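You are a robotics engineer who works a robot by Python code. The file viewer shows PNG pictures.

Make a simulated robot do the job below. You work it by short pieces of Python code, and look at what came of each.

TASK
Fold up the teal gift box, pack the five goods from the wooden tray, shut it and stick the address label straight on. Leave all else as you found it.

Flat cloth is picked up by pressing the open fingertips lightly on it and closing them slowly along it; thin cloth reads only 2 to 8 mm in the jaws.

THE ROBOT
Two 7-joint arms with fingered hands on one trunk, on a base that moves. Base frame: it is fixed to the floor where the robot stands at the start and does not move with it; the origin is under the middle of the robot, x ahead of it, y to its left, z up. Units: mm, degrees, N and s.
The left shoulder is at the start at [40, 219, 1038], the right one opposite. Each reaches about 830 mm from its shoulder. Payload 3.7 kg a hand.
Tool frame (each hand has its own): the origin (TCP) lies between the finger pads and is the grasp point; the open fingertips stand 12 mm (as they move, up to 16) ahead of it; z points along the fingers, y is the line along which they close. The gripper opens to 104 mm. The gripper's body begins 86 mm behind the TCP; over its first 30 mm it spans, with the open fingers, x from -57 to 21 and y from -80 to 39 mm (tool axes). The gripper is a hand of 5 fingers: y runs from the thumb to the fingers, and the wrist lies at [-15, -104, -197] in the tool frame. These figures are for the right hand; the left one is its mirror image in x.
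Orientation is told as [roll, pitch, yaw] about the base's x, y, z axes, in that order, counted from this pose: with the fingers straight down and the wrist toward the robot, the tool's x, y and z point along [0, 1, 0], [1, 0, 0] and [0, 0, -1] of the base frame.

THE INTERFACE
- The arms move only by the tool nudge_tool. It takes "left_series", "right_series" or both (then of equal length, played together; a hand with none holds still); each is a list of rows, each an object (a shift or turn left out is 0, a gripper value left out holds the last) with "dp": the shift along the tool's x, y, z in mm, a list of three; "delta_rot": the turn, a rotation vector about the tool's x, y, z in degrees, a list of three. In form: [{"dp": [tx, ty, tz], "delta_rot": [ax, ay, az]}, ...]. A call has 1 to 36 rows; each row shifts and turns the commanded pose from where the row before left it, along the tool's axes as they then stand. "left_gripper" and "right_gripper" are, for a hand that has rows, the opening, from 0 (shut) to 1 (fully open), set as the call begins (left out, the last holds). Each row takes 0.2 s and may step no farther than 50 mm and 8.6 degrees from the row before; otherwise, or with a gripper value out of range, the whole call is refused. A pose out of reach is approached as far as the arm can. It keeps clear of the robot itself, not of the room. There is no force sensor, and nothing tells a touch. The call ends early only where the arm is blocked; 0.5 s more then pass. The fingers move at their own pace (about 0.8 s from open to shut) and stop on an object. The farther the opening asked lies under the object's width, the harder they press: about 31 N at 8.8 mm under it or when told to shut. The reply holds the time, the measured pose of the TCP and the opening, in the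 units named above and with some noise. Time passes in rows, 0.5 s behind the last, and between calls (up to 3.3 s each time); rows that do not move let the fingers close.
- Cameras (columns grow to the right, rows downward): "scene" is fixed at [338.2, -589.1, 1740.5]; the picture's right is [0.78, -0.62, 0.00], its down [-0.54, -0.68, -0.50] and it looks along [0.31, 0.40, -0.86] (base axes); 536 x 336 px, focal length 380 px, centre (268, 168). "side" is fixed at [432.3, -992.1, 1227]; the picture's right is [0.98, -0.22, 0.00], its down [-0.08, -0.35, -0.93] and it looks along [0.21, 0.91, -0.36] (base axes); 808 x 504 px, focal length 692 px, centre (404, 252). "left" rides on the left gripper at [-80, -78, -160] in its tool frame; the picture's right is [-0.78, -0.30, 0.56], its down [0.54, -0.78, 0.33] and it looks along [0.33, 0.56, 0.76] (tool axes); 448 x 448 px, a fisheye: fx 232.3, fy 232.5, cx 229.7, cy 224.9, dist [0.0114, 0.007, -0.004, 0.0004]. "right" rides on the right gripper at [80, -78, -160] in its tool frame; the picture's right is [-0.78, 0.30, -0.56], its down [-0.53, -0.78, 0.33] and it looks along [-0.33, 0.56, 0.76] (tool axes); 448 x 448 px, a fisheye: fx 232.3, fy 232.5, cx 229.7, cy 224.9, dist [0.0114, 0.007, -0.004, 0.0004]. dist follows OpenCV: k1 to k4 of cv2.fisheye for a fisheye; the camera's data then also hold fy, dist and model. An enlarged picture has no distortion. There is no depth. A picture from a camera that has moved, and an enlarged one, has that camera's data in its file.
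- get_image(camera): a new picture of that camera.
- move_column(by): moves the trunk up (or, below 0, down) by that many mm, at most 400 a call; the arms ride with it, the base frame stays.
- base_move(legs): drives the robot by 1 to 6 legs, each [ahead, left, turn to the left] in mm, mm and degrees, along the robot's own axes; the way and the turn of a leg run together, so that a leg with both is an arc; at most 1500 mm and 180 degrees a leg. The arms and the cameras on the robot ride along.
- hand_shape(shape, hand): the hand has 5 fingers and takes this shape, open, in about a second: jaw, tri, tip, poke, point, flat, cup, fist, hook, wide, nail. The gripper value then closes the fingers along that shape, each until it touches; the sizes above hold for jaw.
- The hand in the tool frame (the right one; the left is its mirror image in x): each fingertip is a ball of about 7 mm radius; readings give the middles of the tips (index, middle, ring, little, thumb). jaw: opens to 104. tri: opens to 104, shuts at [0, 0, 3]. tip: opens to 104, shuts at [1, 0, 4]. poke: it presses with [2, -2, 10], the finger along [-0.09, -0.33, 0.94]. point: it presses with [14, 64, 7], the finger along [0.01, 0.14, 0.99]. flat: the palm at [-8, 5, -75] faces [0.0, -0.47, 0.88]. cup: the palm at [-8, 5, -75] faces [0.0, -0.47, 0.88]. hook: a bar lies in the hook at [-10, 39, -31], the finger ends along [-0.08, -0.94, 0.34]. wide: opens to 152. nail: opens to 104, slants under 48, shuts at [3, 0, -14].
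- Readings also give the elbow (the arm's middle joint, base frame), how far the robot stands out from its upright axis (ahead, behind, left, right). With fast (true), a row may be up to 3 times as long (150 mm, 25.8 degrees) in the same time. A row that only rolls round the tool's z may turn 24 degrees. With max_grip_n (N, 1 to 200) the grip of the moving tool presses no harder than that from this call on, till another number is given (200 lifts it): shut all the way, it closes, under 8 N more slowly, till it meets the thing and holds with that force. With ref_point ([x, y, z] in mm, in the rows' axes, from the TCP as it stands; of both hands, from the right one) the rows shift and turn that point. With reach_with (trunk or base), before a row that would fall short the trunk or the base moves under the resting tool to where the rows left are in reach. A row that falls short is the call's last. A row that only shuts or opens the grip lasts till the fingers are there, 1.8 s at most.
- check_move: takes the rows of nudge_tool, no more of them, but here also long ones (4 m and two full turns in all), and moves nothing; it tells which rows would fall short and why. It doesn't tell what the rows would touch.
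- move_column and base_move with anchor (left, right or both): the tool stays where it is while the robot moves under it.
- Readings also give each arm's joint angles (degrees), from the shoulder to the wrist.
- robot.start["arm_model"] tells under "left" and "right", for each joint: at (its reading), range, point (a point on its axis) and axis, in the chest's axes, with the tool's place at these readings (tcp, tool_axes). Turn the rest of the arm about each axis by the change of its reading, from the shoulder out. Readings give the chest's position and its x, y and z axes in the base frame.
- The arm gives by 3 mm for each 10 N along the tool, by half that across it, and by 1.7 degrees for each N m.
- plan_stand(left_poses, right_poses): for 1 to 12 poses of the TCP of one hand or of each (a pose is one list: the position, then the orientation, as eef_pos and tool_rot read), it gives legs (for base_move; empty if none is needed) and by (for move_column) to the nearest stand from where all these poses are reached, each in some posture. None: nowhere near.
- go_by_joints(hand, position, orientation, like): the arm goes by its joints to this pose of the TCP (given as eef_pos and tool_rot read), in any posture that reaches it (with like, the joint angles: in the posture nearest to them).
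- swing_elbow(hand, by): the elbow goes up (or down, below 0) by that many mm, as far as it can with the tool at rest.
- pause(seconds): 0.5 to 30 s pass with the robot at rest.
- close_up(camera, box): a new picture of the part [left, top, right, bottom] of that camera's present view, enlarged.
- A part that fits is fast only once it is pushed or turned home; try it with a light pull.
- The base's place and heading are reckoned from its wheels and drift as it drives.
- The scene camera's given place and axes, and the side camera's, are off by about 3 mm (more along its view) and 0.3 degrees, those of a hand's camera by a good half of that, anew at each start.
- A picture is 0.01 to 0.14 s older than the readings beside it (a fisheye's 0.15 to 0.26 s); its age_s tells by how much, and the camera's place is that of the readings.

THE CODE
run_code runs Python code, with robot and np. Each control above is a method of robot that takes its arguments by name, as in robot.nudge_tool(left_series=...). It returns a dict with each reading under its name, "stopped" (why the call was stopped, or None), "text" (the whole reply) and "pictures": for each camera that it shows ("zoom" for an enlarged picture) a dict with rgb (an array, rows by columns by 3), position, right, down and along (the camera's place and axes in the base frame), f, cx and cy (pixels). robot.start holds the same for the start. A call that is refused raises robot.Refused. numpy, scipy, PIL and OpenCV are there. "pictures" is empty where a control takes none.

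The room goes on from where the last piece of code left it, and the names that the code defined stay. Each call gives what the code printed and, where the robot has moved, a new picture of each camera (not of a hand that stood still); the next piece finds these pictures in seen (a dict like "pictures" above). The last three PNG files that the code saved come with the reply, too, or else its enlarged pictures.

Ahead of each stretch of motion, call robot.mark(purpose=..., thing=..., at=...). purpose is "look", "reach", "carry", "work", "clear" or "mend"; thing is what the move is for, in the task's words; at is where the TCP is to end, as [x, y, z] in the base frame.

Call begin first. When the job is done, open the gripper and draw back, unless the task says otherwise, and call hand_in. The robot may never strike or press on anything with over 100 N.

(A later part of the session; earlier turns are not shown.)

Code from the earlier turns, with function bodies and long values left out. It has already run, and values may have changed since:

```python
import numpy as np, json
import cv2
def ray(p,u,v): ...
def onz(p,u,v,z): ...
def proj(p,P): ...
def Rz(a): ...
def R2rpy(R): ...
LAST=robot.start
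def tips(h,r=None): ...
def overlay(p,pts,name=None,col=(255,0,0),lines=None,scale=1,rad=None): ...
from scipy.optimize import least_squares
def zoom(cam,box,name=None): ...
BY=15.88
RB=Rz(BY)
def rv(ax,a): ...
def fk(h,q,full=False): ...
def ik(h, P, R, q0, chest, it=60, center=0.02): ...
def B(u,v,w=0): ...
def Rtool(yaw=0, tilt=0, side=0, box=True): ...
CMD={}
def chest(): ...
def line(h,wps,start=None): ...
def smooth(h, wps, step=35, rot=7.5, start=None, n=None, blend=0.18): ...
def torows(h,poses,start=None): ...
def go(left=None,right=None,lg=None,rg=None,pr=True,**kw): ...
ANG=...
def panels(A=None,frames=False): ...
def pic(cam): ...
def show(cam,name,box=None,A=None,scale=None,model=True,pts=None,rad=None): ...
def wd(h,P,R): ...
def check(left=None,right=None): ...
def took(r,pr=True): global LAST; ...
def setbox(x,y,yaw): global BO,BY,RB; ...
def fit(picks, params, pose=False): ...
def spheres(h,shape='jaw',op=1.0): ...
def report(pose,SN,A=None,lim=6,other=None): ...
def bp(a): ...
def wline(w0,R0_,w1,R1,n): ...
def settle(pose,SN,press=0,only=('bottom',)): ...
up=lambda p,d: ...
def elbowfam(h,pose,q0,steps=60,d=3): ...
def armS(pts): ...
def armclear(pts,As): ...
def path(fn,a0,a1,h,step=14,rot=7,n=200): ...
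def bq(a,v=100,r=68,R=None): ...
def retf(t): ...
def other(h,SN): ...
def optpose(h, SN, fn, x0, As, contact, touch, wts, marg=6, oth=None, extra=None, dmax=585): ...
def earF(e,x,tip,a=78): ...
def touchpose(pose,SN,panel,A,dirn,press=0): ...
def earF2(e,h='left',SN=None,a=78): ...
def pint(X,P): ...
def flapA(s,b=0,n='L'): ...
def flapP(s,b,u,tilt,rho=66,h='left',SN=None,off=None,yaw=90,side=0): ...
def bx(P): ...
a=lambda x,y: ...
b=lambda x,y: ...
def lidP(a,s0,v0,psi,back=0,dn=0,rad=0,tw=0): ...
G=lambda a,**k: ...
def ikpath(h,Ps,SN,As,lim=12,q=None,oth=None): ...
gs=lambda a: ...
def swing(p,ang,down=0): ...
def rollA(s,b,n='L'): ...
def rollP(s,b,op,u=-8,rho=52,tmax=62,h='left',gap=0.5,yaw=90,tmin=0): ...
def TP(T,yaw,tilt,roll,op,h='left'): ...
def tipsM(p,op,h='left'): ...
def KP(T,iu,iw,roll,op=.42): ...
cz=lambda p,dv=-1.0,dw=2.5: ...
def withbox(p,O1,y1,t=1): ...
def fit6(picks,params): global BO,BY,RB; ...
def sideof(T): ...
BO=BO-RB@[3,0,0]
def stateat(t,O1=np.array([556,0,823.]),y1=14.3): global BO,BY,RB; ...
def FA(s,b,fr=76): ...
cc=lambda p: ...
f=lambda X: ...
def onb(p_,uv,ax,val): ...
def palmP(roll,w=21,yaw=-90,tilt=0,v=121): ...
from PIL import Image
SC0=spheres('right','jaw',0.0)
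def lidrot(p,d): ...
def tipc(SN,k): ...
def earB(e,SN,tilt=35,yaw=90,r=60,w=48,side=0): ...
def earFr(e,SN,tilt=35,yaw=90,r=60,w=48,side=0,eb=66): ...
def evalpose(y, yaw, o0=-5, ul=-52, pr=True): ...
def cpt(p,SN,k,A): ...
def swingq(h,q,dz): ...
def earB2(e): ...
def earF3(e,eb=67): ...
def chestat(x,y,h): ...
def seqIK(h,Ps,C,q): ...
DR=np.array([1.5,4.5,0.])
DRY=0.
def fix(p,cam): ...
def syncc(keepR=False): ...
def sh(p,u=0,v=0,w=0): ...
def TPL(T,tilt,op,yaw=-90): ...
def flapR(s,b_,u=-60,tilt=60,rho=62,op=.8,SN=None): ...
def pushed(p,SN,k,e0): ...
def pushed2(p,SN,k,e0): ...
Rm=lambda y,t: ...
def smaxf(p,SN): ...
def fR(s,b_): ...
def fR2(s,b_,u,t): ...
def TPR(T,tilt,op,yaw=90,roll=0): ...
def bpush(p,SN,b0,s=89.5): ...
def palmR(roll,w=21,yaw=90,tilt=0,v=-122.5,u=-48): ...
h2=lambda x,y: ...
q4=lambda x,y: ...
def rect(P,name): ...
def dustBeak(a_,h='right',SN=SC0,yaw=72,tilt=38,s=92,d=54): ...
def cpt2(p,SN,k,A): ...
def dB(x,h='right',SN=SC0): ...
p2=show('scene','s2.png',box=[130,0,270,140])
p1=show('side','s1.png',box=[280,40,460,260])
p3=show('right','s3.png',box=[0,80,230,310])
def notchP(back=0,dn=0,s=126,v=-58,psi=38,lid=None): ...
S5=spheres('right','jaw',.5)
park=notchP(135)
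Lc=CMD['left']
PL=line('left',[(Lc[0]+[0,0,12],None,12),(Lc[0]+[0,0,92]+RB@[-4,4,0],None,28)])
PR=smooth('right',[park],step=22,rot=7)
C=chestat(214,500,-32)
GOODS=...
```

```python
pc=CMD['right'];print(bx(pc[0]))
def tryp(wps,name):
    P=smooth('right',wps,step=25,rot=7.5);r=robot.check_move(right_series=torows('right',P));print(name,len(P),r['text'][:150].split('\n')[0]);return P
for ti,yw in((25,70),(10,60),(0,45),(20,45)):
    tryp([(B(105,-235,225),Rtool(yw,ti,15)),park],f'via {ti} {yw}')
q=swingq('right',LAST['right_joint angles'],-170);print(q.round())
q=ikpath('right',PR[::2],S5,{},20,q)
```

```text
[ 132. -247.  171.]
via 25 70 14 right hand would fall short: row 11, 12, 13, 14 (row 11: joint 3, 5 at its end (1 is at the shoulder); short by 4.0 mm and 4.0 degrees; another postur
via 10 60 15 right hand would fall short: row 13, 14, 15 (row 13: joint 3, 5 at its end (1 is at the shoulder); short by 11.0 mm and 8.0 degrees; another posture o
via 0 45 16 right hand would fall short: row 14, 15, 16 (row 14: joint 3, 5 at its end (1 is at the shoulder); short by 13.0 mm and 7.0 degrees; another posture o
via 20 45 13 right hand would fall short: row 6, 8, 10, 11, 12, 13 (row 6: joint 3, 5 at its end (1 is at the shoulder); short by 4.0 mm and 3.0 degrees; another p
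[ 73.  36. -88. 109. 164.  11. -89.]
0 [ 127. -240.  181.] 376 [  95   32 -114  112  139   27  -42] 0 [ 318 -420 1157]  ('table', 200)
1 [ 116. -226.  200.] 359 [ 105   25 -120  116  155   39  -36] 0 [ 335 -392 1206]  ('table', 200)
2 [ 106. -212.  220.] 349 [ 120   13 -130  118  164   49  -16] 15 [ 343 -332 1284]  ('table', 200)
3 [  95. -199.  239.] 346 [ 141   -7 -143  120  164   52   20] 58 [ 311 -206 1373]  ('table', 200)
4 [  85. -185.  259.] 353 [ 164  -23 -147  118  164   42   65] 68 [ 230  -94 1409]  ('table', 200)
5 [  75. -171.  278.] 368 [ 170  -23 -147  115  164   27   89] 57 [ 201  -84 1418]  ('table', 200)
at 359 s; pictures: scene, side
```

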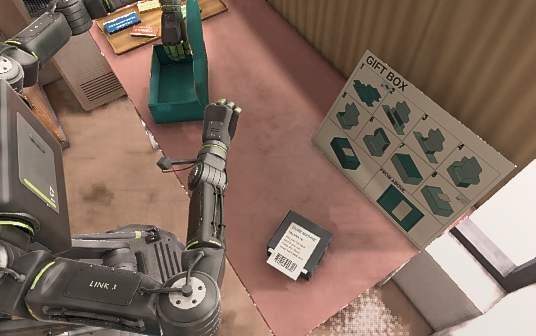

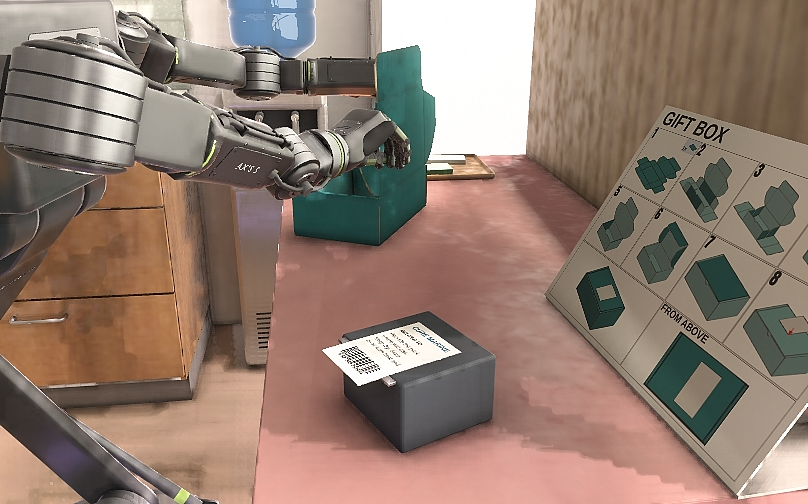

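```python
def jpath(h,q0,q1,n=12):
    C=chest();out=[]
    for t in np.linspace(0,1,n):
        p,r,pts,axs=fk(h,np.array(q0)*(1-t)+np.array(q1)*t,True);out.append(((Rz(C[1])@p+C[0],Rz(C[1])@r),pts@Rz(C[1]).T+C[0]))
    return out
park=sh(notchP(135),-5,-50,-15)
q0=np.array(LAST['right_joint angles'],float)
for seed in([67,45,-42,94,90,-69,57],[85,35,-75,110,70,-50,50]):
    q1,e,pts=ik('right',*park,seed,chest(),center=0);print(q1.round(),e.round(1),pts[3].round())
    for p,pts in jpath('right',q0,q1,8):print('  ',bx(p[0]),pts[3].round(),report(p,S5,{},45))
C=chestat(214,500,-32);print(seqIK('right',[park,notchP(100),notchP(0)],C,q1))
print(R2rpy(park[1]),park[0])
```

```text
[ 77.  10. -66. 122.  28. -93. 125.] 0.0 [ 382. -319. 1074.]
   [ 132. -243.  171.] [ 314. -425. 1143.] 
   [  39. -222.  170.] [ 328. -412. 1135.] i1/dustR:34 i2/dustR:32 itip/dustR:33 l1/dustR:29 l2/dustR:19 ltip/dustR:14 m0/dustR:40 m1/dustR:15 m2/dustR:12 mtip/dustR:17 r0/dustR:39 r1/dustR:10 r2/dustR:4 rtip/dustR:4
   [ -23. -223.  161.] [ 340. -398. 1125.] l0/dustR:40 l1/dustR:37 l2/dustR:40 r1/dustR:44
   [ -50. -228.  152.] [ 351. -383. 1116.] 
   [ -48. -224.  154.] [ 361. -368. 1105.] 
   [ -22. -214.  173.] [ 369. -352. 1095.] l1/dustR:44 l2/dustR:44 ltip/dustR:44 m0/dustR:41 m1/dustR:37 r0/dustR:37 r1/dustR:31 r2/dustR:42
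   [  17. -205.  214.] [ 376. -336. 1085.] i1/dustR:36 i2/dustR:29 itip/dustR:27 l2/dustR:39 ltip/dustR:34 m1/dustR:22 m2/dustR:16 mtip/dustR:19 r1/dustR:28 r2/dustR:19 rtip/dustR:19
   [  64. -214.  273.] [ 382. -319. 1074.] 
[ 80.  11. -69. 122.  30. -91. 128.] 0.0 [ 382. -327. 1093.]
   [ 132. -243.  171.] [ 314. -425. 1143.] 
   [  42. -224.  171.] [ 327. -413. 1137.] i1/dustR:33 i2/dustR:30 itip/dustR:30 l1/dustR:32 l2/dustR:22 ltip/dustR:17 m0/dustR:41 m1/dustR:14 m2/dustR:10 mtip/dustR:15 r0/dustR:41 r1/dustR:12 r2/dustR:4 rtip/dustR:4
   [ -19. -225.  162.] [ 339. -400. 1130.] l0/dustR:39 l1/dustR:35 l2/dustR:36 ltip/dustR:41 r0/dustR:42 r1/dustR:40
   [ -46. -230.  153.] [ 349. -386. 1123.] 
   [ -43. -228.  154.] [ 359. -372. 1116.] 
   [ -19. -218.  172.] [ 368. -357. 1108.] l2/dustR:45 ltip/dustR:45 m0/dustR:37 m1/dustR:32 r0/dustR:37 r1/dustR:31 r2/dustR:40
   [  20. -209.  212.] [ 375. -342. 1100.] i1/dustR:34 i2/dustR:26 itip/dustR:25 l2/dustR:42 ltip/dustR:38 m1/dustR:22 m2/dustR:15 mtip/dustR:18 r1/dustR:30 r2/dustR:22 rtip/dustR:21
   [  64. -214.  273.] [ 382. -327. 1093.] 
(array([ 64.83055885,  43.80796849, -56.82830475, 101.58045779,
        67.12873232, -44.52718096,  69.47449651]), 'wd 418-440 e0 edge 257 lab 398 cam 498 q6 52')
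[ 52.          -4.38919135 -32.50111215] [ 574.97648209   24.97157025 1095.74478977]
at 359 s; pictures: none, as the robot has not moved
```

```python
park=(B(55,-275,255),notchP(0)[1])
q1,e,pts=ik('right',*park,[70,30,-60,118,50,-70,90],chest(),center=0);print(q1.round(),e.round(1),pts[3].round(),wd('right',*park))
for p,pts in jpath('right',q0,q1,10):print('  ',bx(p[0]),pts[3].round(),report(p,SC0,{},45))
print(seqIK('right',[park,notchP(100),notchP(0)],C,q1))
```

```text
[ 71.  18. -63. 135.  28. -96. 123.] 0.0 [ 351. -360. 1045.] 274.0
   [ 132. -243.  171.] [ 314. -425. 1143.] 
   [  50. -229.  170.] [ 321. -419. 1133.] i1/dustR:40 i2/dustR:39 itip/dustR:40 l2/dustR:41 ltip/dustR:38 m1/dustR:25 m2/dustR:25 mtip/dustR:30 r1/dustR:29 r2/dustR:27 rtip/dustR:29
   [ -13. -233.  164.] [ 327. -412. 1123.] 
   [ -53. -244.  155.] [ 333. -405. 1112.] 
   [ -71. -254.  148.] [ 337. -398. 1102.] 
   [ -69. -259.  147.] [ 342. -391. 1090.] 
   [ -52. -257.  156.] [ 345. -383. 1079.] 
   [ -23. -255.  177.] [ 348. -376. 1068.] 
   [  14. -258.  211.] [ 350. -368. 1056.] 
   [  55. -275.  255.] [ 351. -360. 1045.] 
(array([ 59.84839762,  41.04283241, -49.34792177, 101.57834762,
        65.32375682, -49.06097116,  66.73325022]), 'wd 418-455 e0 edge 240 lab 396 cam 498 q6 58')
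at 359 s; pictures: none, as the robot has not moved
```

```python
robot.mark(purpose='clear',thing='gift box lid',at=park[0].round().tolist())
r=robot.go_by_joints(hand='right',position=park[0].round(1).tolist(),orientation=[round(float(x),2) for x in R2rpy(park[1])],like=[float(round(x)) for x in q1])
CMD['right']=park;took(r)
if not r['stopped']:
    robot.mark(purpose='clear',thing='gift box left wall',at=PL[-1][0].round().tolist())
    go(left=PL,lg=.35)
p2=show('scene','s2.png',box=[100,0,270,140])
p3=show('left','s3.png')
```

```text
t 363.0 stopped None base [125.1, 25.8, -17.5] chest z 1139.0
left box [-22.3 114.3  33.8] w 0.3 q [  60.   61.  -53.   53.  106. -106. -114.] elbow [ 457.  436. 1064.] err [2.9 0.5 4.8] 0.2
   tips [[-28.7, 109.7, 30.1], [-15.1, 109.5, 31.0], [4.3, 108.7, 35.0], [20.1, 110.3, 46.2], [-23.2, 127.0, 30.5]]
right box [  56.5 -273.9  255. ] w 0.0 q [ 84.  23. -75. 134.  33. -88. 136.] elbow [ 349. -386. 1114.] err [1.5 1.1 0. ] 0.1
   tips [[56.4, -268.8, 260.0], [62.1, -276.4, 244.8], [62.0, -290.9, 232.6], [64.8, -310.1, 229.1], [66.4, -275.6, 257.2]]
t 364.4 stopped None base [125.1, 25.8, -17.5] chest z 1135.9
left box [-28.7 119.3 122.3] w 37.1 q [  71.   64.  -54.   56.  108. -115. -107.] elbow [ 454.  441. 1097.] err [0.5 1.5 1.3] 0.3
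   tips [[-35.2, 93.6, 118.4], [-18.2, 94.5, 118.5], [-1.8, 93.5, 122.4], [13.0, 90.5, 134.4], [-27.6, 146.5, 119.5]]
right box [  56.2 -273.9  254.8] w 0.0 q [ 84.  23. -75. 134.  33. -88. 136.] elbow [ 349. -386. 1114.] err [ 1.2  1.1 -0.2] 0.2
   tips [[56.1, -268.8, 259.8], [61.7, -276.4, 244.6], [61.6, -290.9, 232.4], [64.5, -310.1, 229.0], [66.0, -275.6, 257.0]]
at 364 s; pictures: scene, right, left, side, s2.png, s3.png
```

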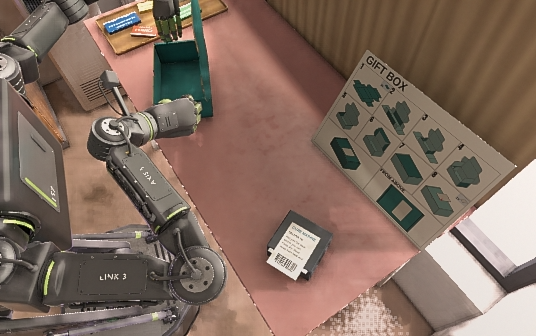

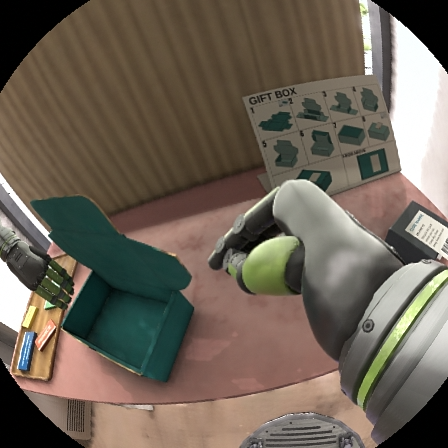

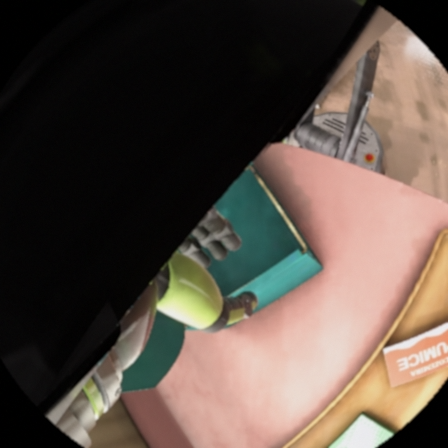

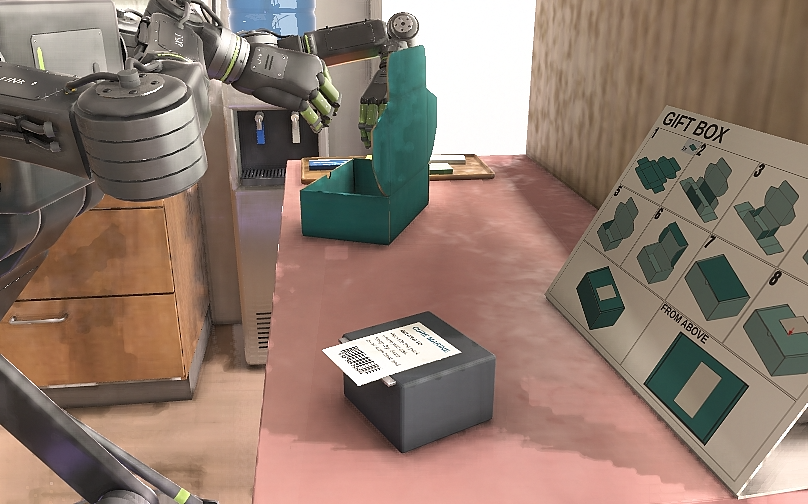

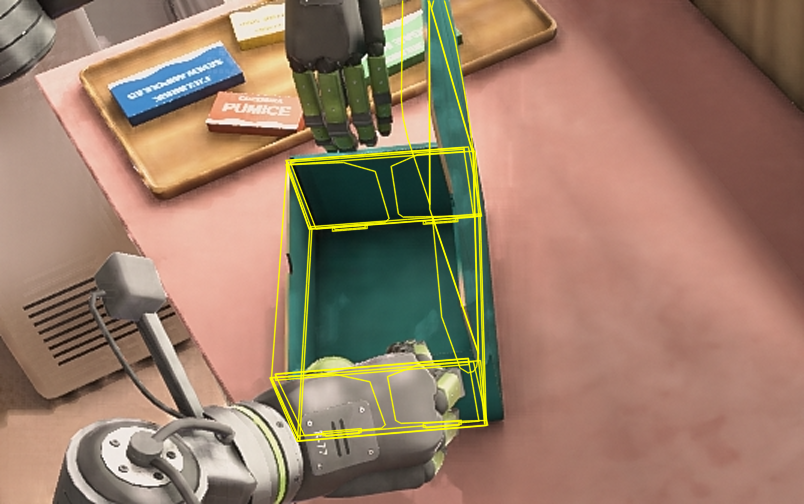

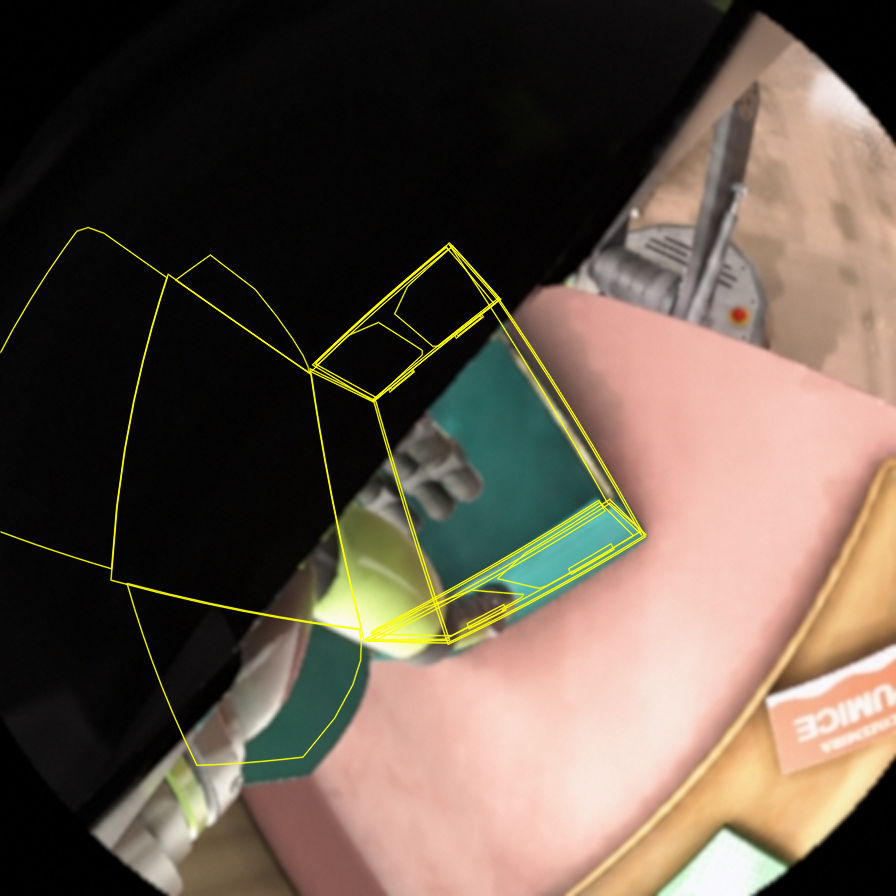

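```python
p1=zoom('side',[280,40,460,260]);Image.fromarray(p1['rgb']).save('s1.png')
pr=pic('right')
fit([(p2,a(290,156),'sideL',(-80,206.5,-3)),(p2,a(504,420),'sideR',(80,-125,-3)),(p2,a(470,143),'sideL',(80,206.5,-3)),(pr,(166.5,382),'sideR',(-80,-125,-3)),(pr,(194,310),'sideR',(80,-125,-3)),(pr,(62.5,328),'sideL',(-80,206.5,-3))],[],pose=True)
ps0=pic('scene');pd0=pic('side')
tgt=(214,495,-30);d=Rz(17.5+6.25)@np.array([tgt[0]-125.1,tgt[1]-25.8,0]);print(d)
robot.mark(purpose='reach',thing='goods in the wooden tray',at=[821,699,945])
r=robot.base_move(legs=[[float(d[0]),float(d[1]),-12.5]],anchor='right');took(r);print(r['stopped'])
p3=show('left','s3.png',model=False)
p2=show('scene','s2.png',box=[100,0,270,140],pts=np.vstack([tips('right'),tips('left')]),rad=6.5)
p1=show('side','s1.png',box=[280,40,500,260],pts=np.vstack([tips('right'),tips('left')]),rad=6.5)
```

```text
{} [644.  238.7 823. ] -30.12 res [2.1 1.3 3.2 1.6 2.7 3.9]
[-107.59755639  465.26832673    0.        ]
t 374.5 stopped None base [221.0, 496.0, -30.6] chest z 1137.6
left box [-64.  487.2 121.8] w 37.9 q [  71.   64.  -54.   55.  108. -115. -108.] elbow [ 638.  823. 1098.] err [-31.7 371.1   0.8] 12.9
   tips [[-77.0, 464.2, 117.9], [-60.4, 460.6, 118.0], [-44.9, 454.6, 122.1], [-31.4, 448.5, 134.0], [-55.7, 513.2, 119.0]]
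right box [  40.1 -279.9  254.4] w 0.0 q [ 74.  75. -63.  96. 117. -44.  28.] elbow [  77.  -24. 1121.] err [ 4.5 -0.2 -0.6] 0.8
   tips [[40.3, -274.8, 259.4], [45.5, -282.6, 244.2], [44.6, -297.1, 231.9], [46.4, -316.4, 228.4], [49.8, -282.2, 256.6]]
None
at 375 s; pictures: scene, right, left, side, s3.png, s2.png, s1.png
```

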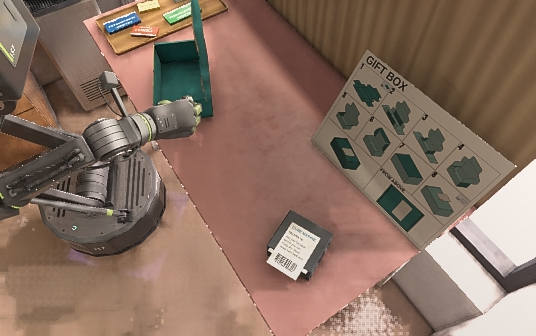

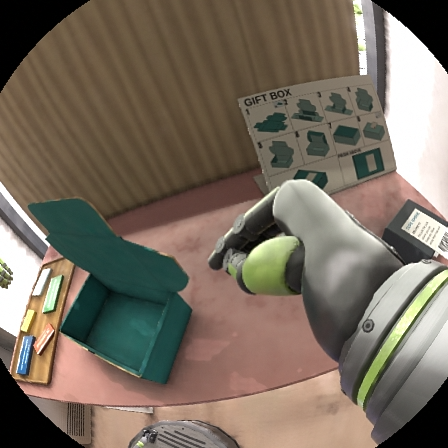

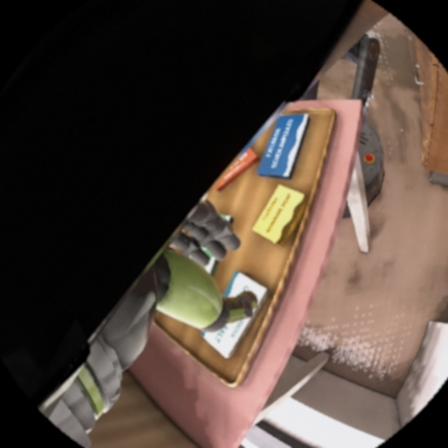

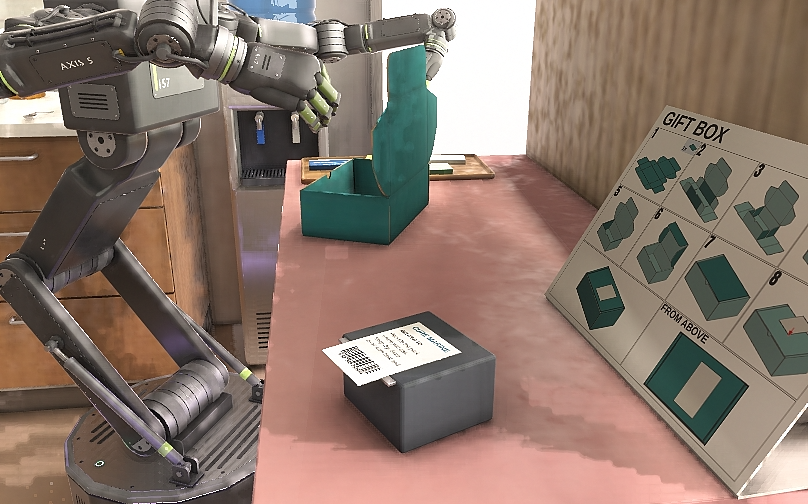

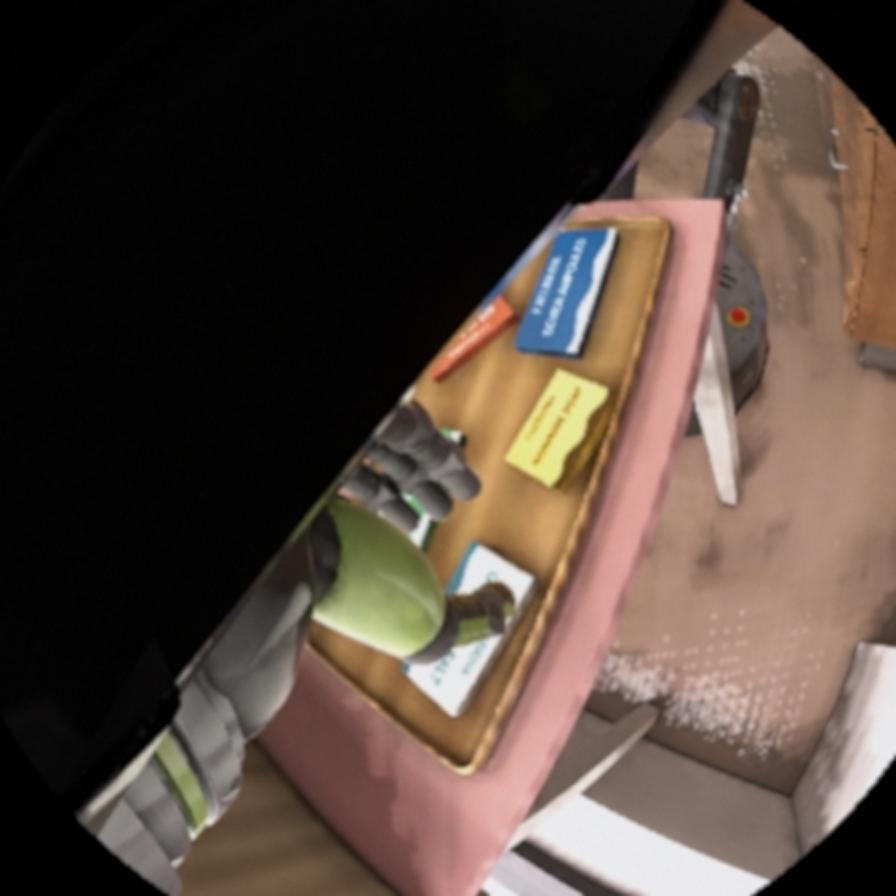

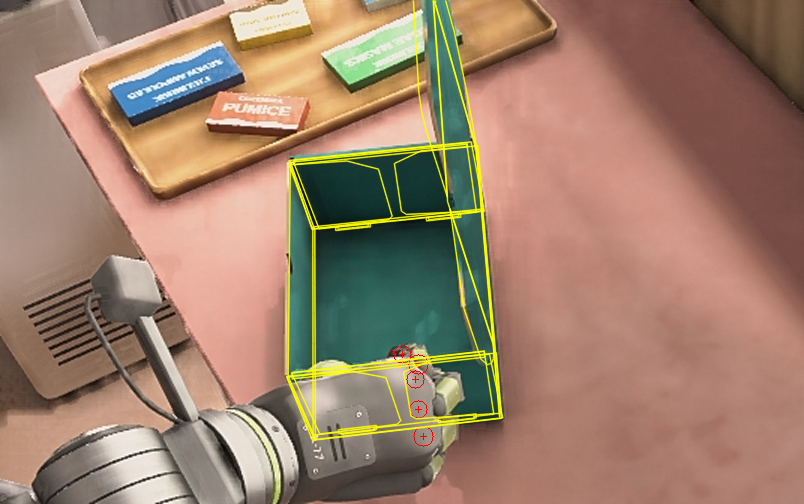

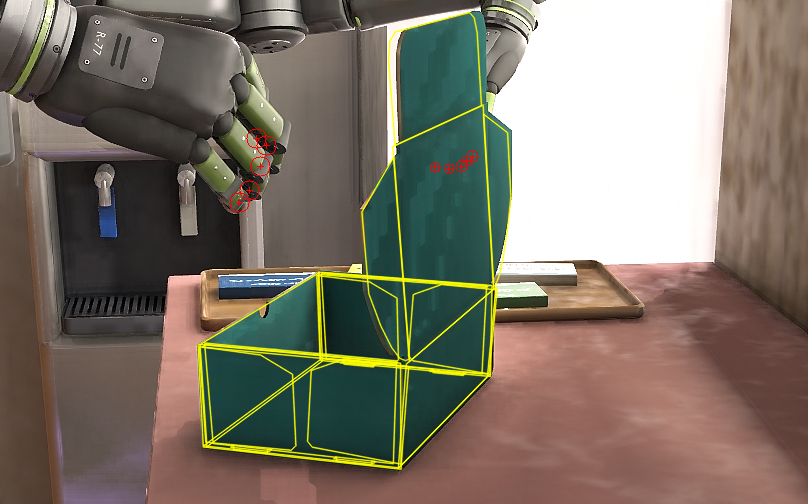

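```python
pr2=pic('right')
g0=cv2.cvtColor(np.asarray(pr['rgb']).astype(np.uint8),cv2.COLOR_RGB2GRAY);g1=cv2.cvtColor(np.asarray(pr2['rgb']).astype(np.uint8),cv2.COLOR_RGB2GRAY)
F=[((166.5,382),820),((194,310),820),((62.5,328),905),((26,350),837),((44,336),837),((31,316),837),((52,378),832),((73,257),832),((428,225),895),((414,203),895),((400,171),820)]
pts0=np.float32([f_[0] for f_ in F]).reshape(-1,1,2)
pts1,st,er=cv2.calcOpticalFlowPyrLK(g0,g1,pts0-.5,None,winSize=(13,13),maxLevel=2);pts1=pts1+.5
P0=np.array([onz(pr,*f_[0],f_[1]) for f_ in F]);P1=np.array([onz(pr2,*q_[0],f_[1]) for q_,f_ in zip(pts1,F)])
print(np.c_[P0[:,:2],(P1-P0)[:,:2]].round(1))
def rig(x,P): return (P-[600,200,0])@Rz(x[2]).T+[600,200,0]+[x[0],x[1],0]
s=least_squares(lambda x:(proj(pr2,rig(x,P0))-pts1[:,0]).ravel(),[0,0,0],loss='soft_l1');print(s.x.round(2),s.fun.round(1))
pz=show('left','s1.png',box=[235,100,345,255],model=False)
pz2=show('left','s2.png',box=[180,250,300,370],model=False)
pg=zoom('scene',[135,0,205,44]);Image.fromarray(pg['rgb']).resize((1072,672),Image.LANCZOS).save('s3.png')
```

```text
[[ 5.131e+02  1.712e+02  7.100e+00 -8.000e-01]
 [ 6.499e+02  9.230e+01  3.100e+00  2.300e+00]
 [ 6.334e+02  3.801e+02  2.600e+00  9.000e-01]
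 [ 6.267e+02  6.333e+02  2.200e+00  1.400e+00]
 [ 6.637e+02  5.475e+02  6.000e-01  2.100e+00]
 [ 7.447e+02  6.470e+02  3.000e+00  2.400e+00]
 [ 5.419e+02  4.922e+02  9.000e-01  2.000e+00]
 [ 9.466e+02  4.996e+02  4.100e+00  3.200e+00]
 [ 5.841e+02 -4.092e+02  7.400e+00  2.500e+00]
 [ 6.476e+02 -4.283e+02  6.600e+00  3.800e+00]
 [ 8.282e+02 -5.881e+02  8.400e+00  5.200e+00]]
[4.12 1.62 0.33] [-0.7  1.6  0.1 -0.7 -0.2 -0.1 -0.1  0.2  0.1 -0.5 -0.1  0.4  0.2 -0.6
 -0.2  0.4  0.2 -0.2  0.2 -0.6  0.4 -0.2]
at 375 s; pictures: s1.png, s2.png, s3.png
```

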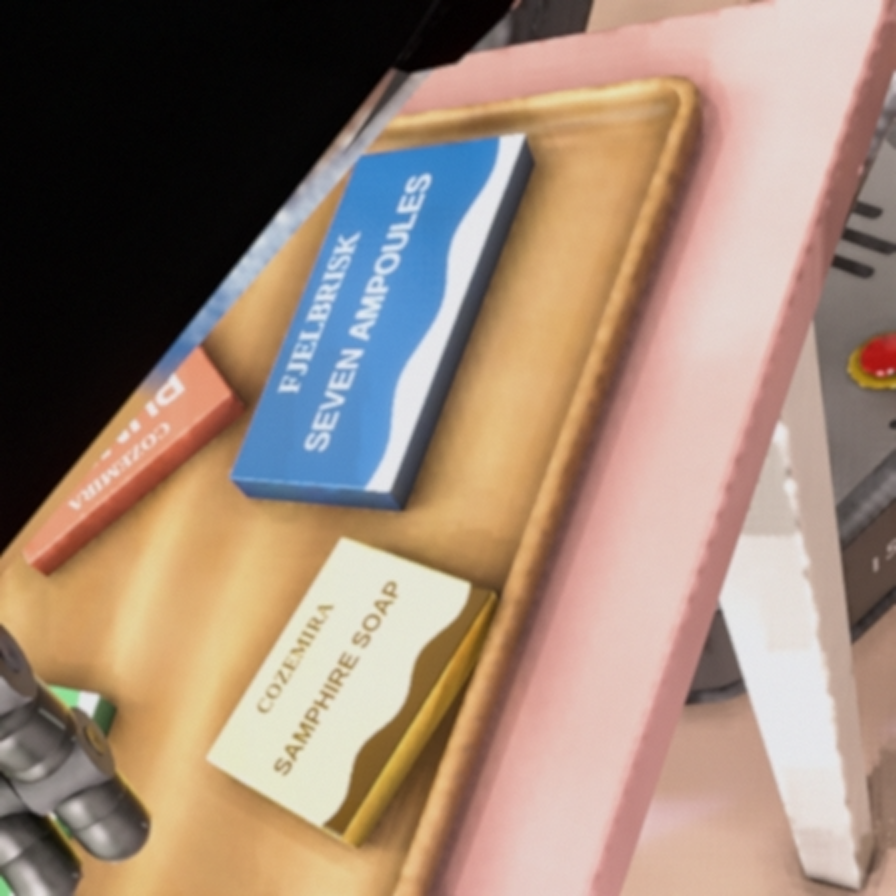

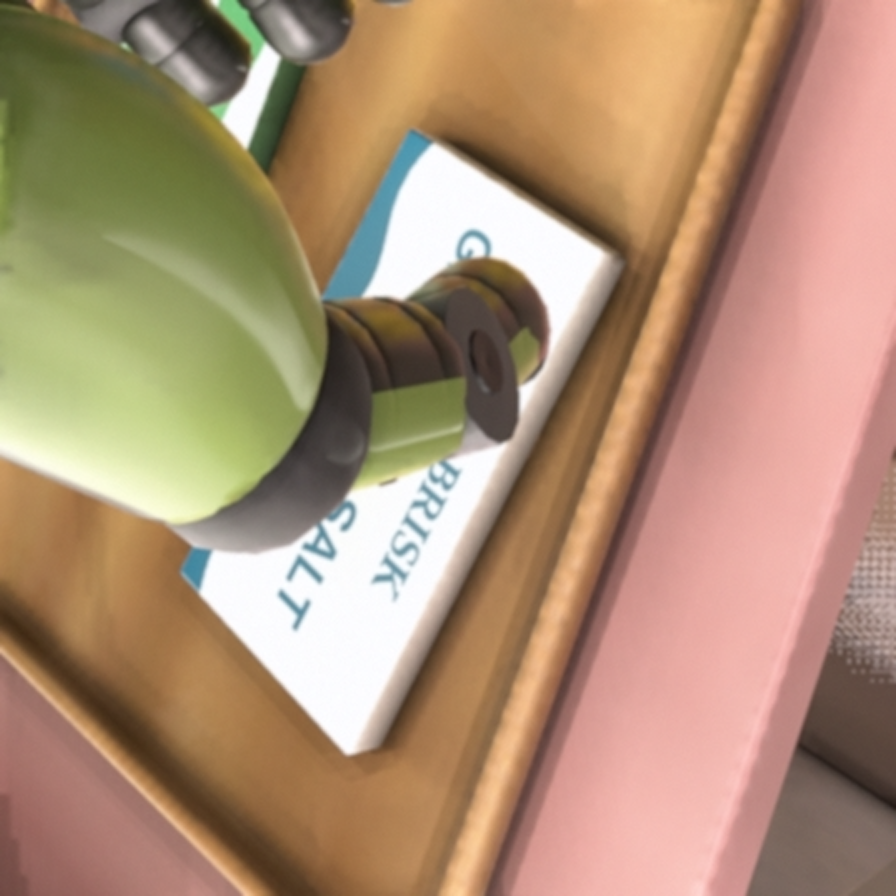

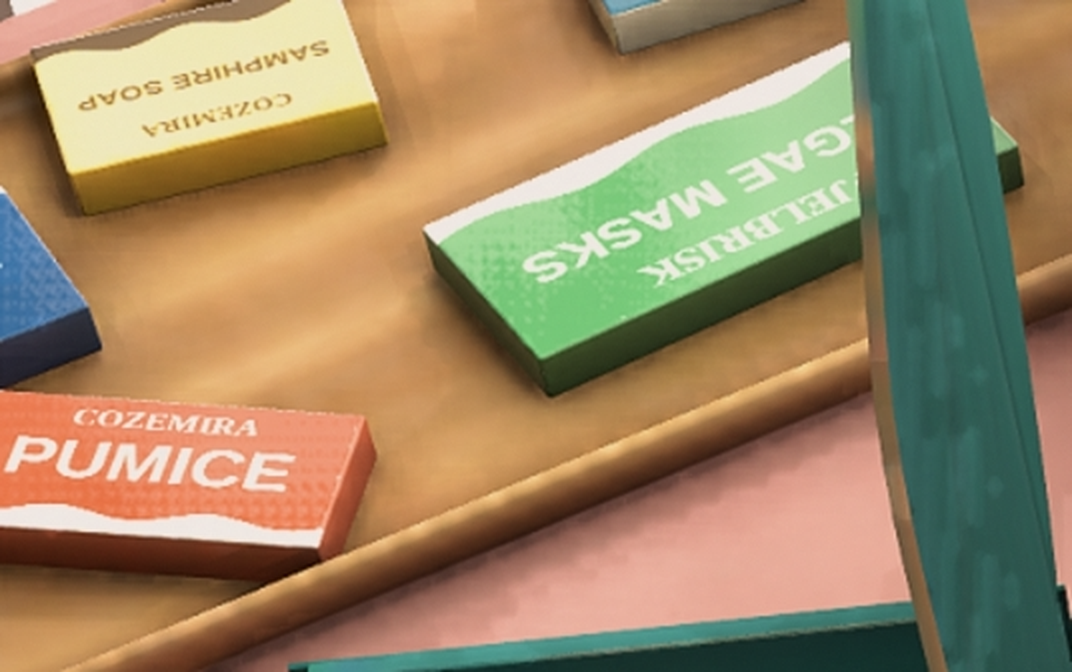

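```python
pg0=zoom('scene',[95,0,235,60]);ps=zoom('side',[395,140,505,190])
OB=[]
def ob(p,uv,g,sx,sy,top,cam,w=1): OB.append((p,uv,g,sx,sy,top,cam,w))
for uv,g,sx,sy,t in(((361,155),'blue',-1,-1,1),((527,134),'blue',-1,1,1),((389,492),'blue',1,1,1),((232,478),'blue',1,-1,1),((403,509),'blue',1,1,0),((244,497),'blue',1,-1,0),
   ((342,537),'yellow',-1,-1,1),((340,837),'yellow',1,1,1),((207,759),'yellow',1,-1,1),((356,846),'yellow',1,1,0),((234,398),'orange',-1,1,1),((24,558),'orange',1,1,1),((46,574),'orange',1,1,0)):ob(pz,b(*uv),g,sx,sy,t,'L')
for uv,g,sx,sy,t in(((413,129),'white',-1,-1,1),((609,254),'white',-1,1,1),((349,755),'white',1,1,1),((181,573),'white',1,-1,1),((627,264),'white',-1,1,0),((383,746),'white',1,1,0)):ob(pz2,b(*uv),g,sx,sy,t,'L')
for uv,g,sx,sy,t in(((71,173),'yellow',-1,-1,1),((379,105),'yellow',1,-1,1),((31,48),'yellow',-1,1,1),((84,215),'yellow',-1,-1,0),((388,143),'yellow',1,-1,0),((542,361),'green',-1,-1,1),((424,229),'green',-1,1,1),((1018,146),'green',1,-1,1),((551,395),'green',-1,-1,0),((1024,185),'green',1,-1,0),
   ((321,547),'orange',1,-1,1),((362,415),'orange',1,1,1),((376,456),'orange',1,1,0),((608,14),'white',-1,-1,1),((621,54),'white',-1,-1,0),((88,312),'blue',1,-1,1),((101,349),'blue',1,-1,0)):ob(pg,h2(*uv),g,sx,sy,t,'F')
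for uv,g,sx,sy,t in(((108,250),'blue',-1,-1,1),((304,88),'blue',1,1,1),((64,182),'blue',-1,1,1),((117,269),'blue',-1,-1,0),((273,263),'orange',-1,-1,1),((300,196),'orange',-1,1,1),((281,281),'orange',-1,-1,0),((757,11),'green',1,1,1)):ob(pg0,h2(*uv),g,sx,sy,t,'F')
for uv,g,sx,sy,t in(((425,282),'green',1,-1,1),((425,317),'green',1,-1,0),((384,239),'green',1,1,1),((519,216),'white',1,-1,1),((519,249),'white',1,-1,0),((505,178),'white',1,1,1)):ob(ps,uv,g,sx,sy,t,'F')
names=list(GOODS)
def gcorner(x,g,sx,sy,top):
    i=names.index(g);cx,cy,th,L,W_,H=x[6*i:6*i+6];return np.array([cx,cy,x[30]+H*top])+Rz(th)@[sx*L/2,sy*W_/2,0]
def rig2(d,P): return Rz(d[2])@(P-[750,600,0])+[750,600,0]+[d[0],d[1],d[3]]
def res(x):
    out=[]
    for p,uv,g,sx,sy,t,cam,w in OB:
        P=gcorner(x,g,sx,sy,t)
        if cam=='L':P=rig2(x[31:35],P)
        o,d=ray(p,*uv);out+=list(np.cross(d,P-o)*w)
    return np.r_[out,x[34]*.7]
x0=sum([[*GOODS[n][0],GOODS[n][1],GOODS[n][2],GOODS[n][3],12] for n in names],[])+[825.5,0,0,0,0]
s=least_squares(res,x0,loss='soft_l1')
for i,n in enumerate(names):print(n,s.x[6*i:6*i+6].round(1))
print('floor',s.x[30].round(1),'drift',s.x[31:].round(2));print(np.linalg.norm(s.fun[:-1].reshape(-1,3),axis=1).round(1))
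```

```text
green [826.6 544.4  -2.6 129.   56.9  10.8]
blue [630.3 632.8  -5.4 118.9  55.4  11.3]
white [898.5 631.9 -12.5 109.1  54.8  10.7]
orange [671.3 541.9 -44.4  88.8  44.3  10.9]
yellow [749.8 657.  -17.7  74.2  49.   11.5]
floor 825.9 drift [-5.56  4.54  0.66  1.04]
[0.4 0.5 0.2 0.7 0.5 0.8 0.4 0.1 0.6 0.6 2.4 1.7 0.3 0.2 0.4 0.3 0.4 0.8
 0.6 0.3 0.7 0.6 0.2 0.3 0.6 0.4 0.1 0.5 0.3 1.1 0.8 0.2 0.6 0.5 0.8 0.4
 0.2 0.9 0.1 0.5 0.6 0.2 0.2 0.5 0.3 0.4 0.3 0.1 0.6 0.2]
at 375 s; pictures: 719_zoom.png, 720_zoom.png
```

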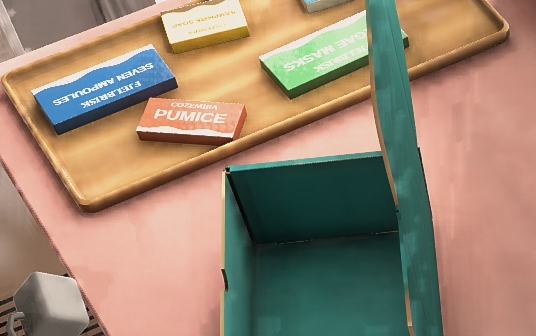

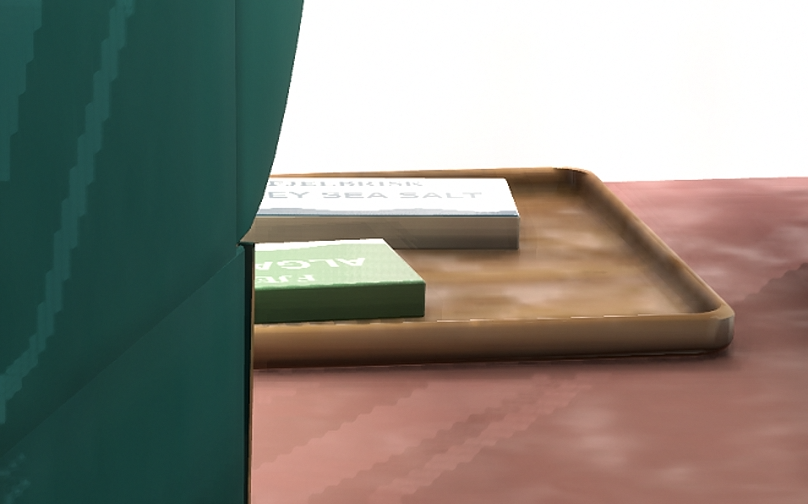

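```python
GX=s.x.copy()
DD=(2.0,1.7,.7)
def drift(P): P=np.array(P,float);return Rz(DD[2])@(P-[600,200,0])+[600,200,0]+[DD[0],DD[1],0]
DR=Rz(DD[2])@DR+[DD[0],DD[1],0];DRY=DRY+DD[2]
O=drift(BO);setbox(O[0],O[1],BY+DD[2])
G={n:dict(c=drift([*GX[6*i:6*i+2],0])[:2]+[-1,.5],th=GX[6*i+2]+DD[2],L=GX[6*i+3],W=GX[6*i+4],H=GX[6*i+5]) for i,n in enumerate(names)}
ZF=826.0
dl=GX[31:35]
def Lfix(P): P=Rz(-dl[2])@(np.array(P)-[750,600,0]-[dl[0],dl[1],dl[3]])+[750,600,0];return drift(P)+[-1,.5,0]
rim=[Lfix(onz(pz2,*b(*uv),833)) for uv in((665,280),(470,800))]+[Lfix(onz(pz,*b(*uv),833)) for uv in((497,600),(405,860),(672,105))]
print('far rim inner top edge',np.array(rim)[:,:2].round(1).tolist())
for n in G:print(n,G[n]['c'].round(1),round(G[n]['th'],1))
def gpts(n):
    g=G[n];return np.array([[*g['c'],ZF+g['H']]+Rz(g['th'])@[sx*g['L']/2,sy*g['W']/2,0] for sx,sy in((-1,-1),(1,-1),(1,1),(-1,1),(-1,-1))])
print(gpts('white')[2:4].round(1),gpts('yellow')[2:4].round(1))
RG=rv([1,0,0],-2)@rv([0,1,0],-3)
def gripP(n,along=-12,dy=0,z=11.0):
    g=G[n];R=Rtool(g['th']-90,0,box=False)@RG;return (np.array([*g['c'],ZF+z])+Rz(g['th'])@[along,dy,0],R)
S68=spheres('left','jaw',.68);p=gripP('green');S,N=S68
print('tip heights',[(k,round((p[0]+p[1]@S[N==k+'tip'][0,:3])[2]-ZF,1)) for k in 'imrlt'])
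syncc()
pre=up(p,42)
PL=smooth('left',[(pre[0]+[3,18,30],Rtool(-101,0,box=False)@RG),pre],step=30,rot=7.5)
check(left=PL+[p])
```

```text
far rim inner top edge [[847.3, 686.7], [949.1, 677.7], [716.3, 694.9], [789.2, 689.9], [562.4, 705.3]]
green [823.3 549.3] -1.9
blue [626.  635.4] -4.7
white [894.2 637.7] -11.8
orange [668.2 544.9] -43.7
yellow [745.2 661. ] -17.0
[[953.1 653.4 836.7]
 [846.4 675.7 836.7]] [[787.8 673.5 837.5]
 [716.9 695.3 837.5]]
tip heights [('i', 9.5), ('m', 7.9), ('r', 11.1), ('l', 27.0), ('t', 7.2)]
left cmd-meas [-0.7  0.8  0. ] cmd-old [-27.9 372.2   0.8] rot [-1.000e-02  1.400e-01 -1.286e+01]
right cmd-meas [-1.1  1.2  0.5] cmd-old [ 3.4  0.9 -0.1] rot [ 0.08 -0.06 -0.79]
check 7 rows: ok
at 375 s; pictures: scene, side
```

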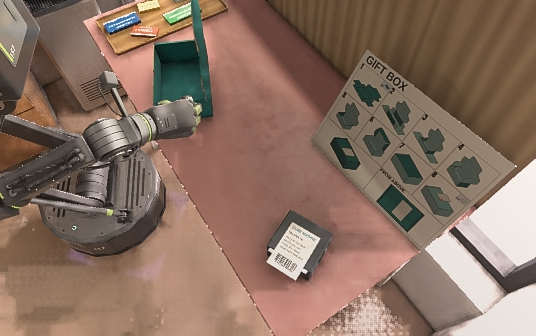

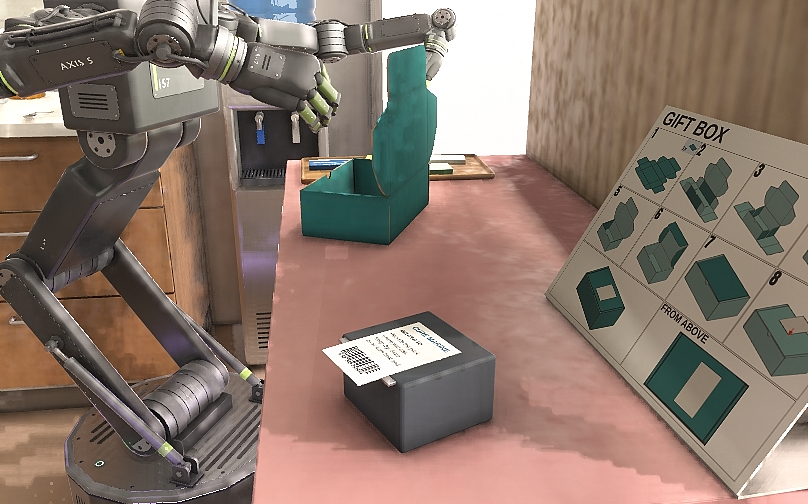

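```python
RG=rv([1,0,0],-1.3)@rv([0,1,0],-3)
p=gripP('green');pre=up(p,42)
PL=smooth('left',[(pre[0]+[3,18,30],Rtool(-101,0,box=False)@RG),pre],step=30,rot=7.5)
robot.mark(purpose='reach',thing='green algae masks',at=p[0].round().tolist())
go(left=PL,lg=.70,max_grip_n=12)
def showG(cam,name,box=None,ns=None,pts=None):
    p=zoom(cam,box) if box else pic(cam);sc=2 if p['rgb'].shape[1]<500 else 1.5 if p['rgb'].shape[1]<600 else 1
    overlay(p,pts,name,lines=[gpts(n) for n in (ns or G)],scale=sc,rad=6.5);return p
p3=showG('left','s3.png',box=[150,150,370,370],pts=tips('left'))
p2=showG('scene','s2.png',box=[150,0,210,38],pts=tips('left'))
```

```text
t 376.9 stopped None base [220.9, 495.9, -30.6] chest z 1135.8
left box [-11.4 348.3  55.8] w 72.2 q [ 56.  68. -56.  87. 109. -68. -52.] elbow [ 616.  851. 1072.] err [-4.2 -2.  -0.2] 0.2
   tips [[2.9, 307.2, 53.4], [18.9, 315.0, 51.8], [33.4, 321.9, 55.0], [46.9, 327.9, 67.6], [-32.6, 387.6, 51.8]]
right box [  36.3 -283.2  254.5] w 0.0 q [ 74.  75. -63.  96. 117. -44.  29.] elbow [  76.  -22. 1120.] err [ 0.9 -1.3 -0.4] 0.1
   tips [[36.5, -278.1, 259.5], [41.7, -286.0, 244.3], [40.6, -300.4, 232.0], [42.2, -319.7, 228.5], [46.0, -285.5, 256.7]]
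at 377 s; pictures: scene, left, side, s3.png, s2.png
```

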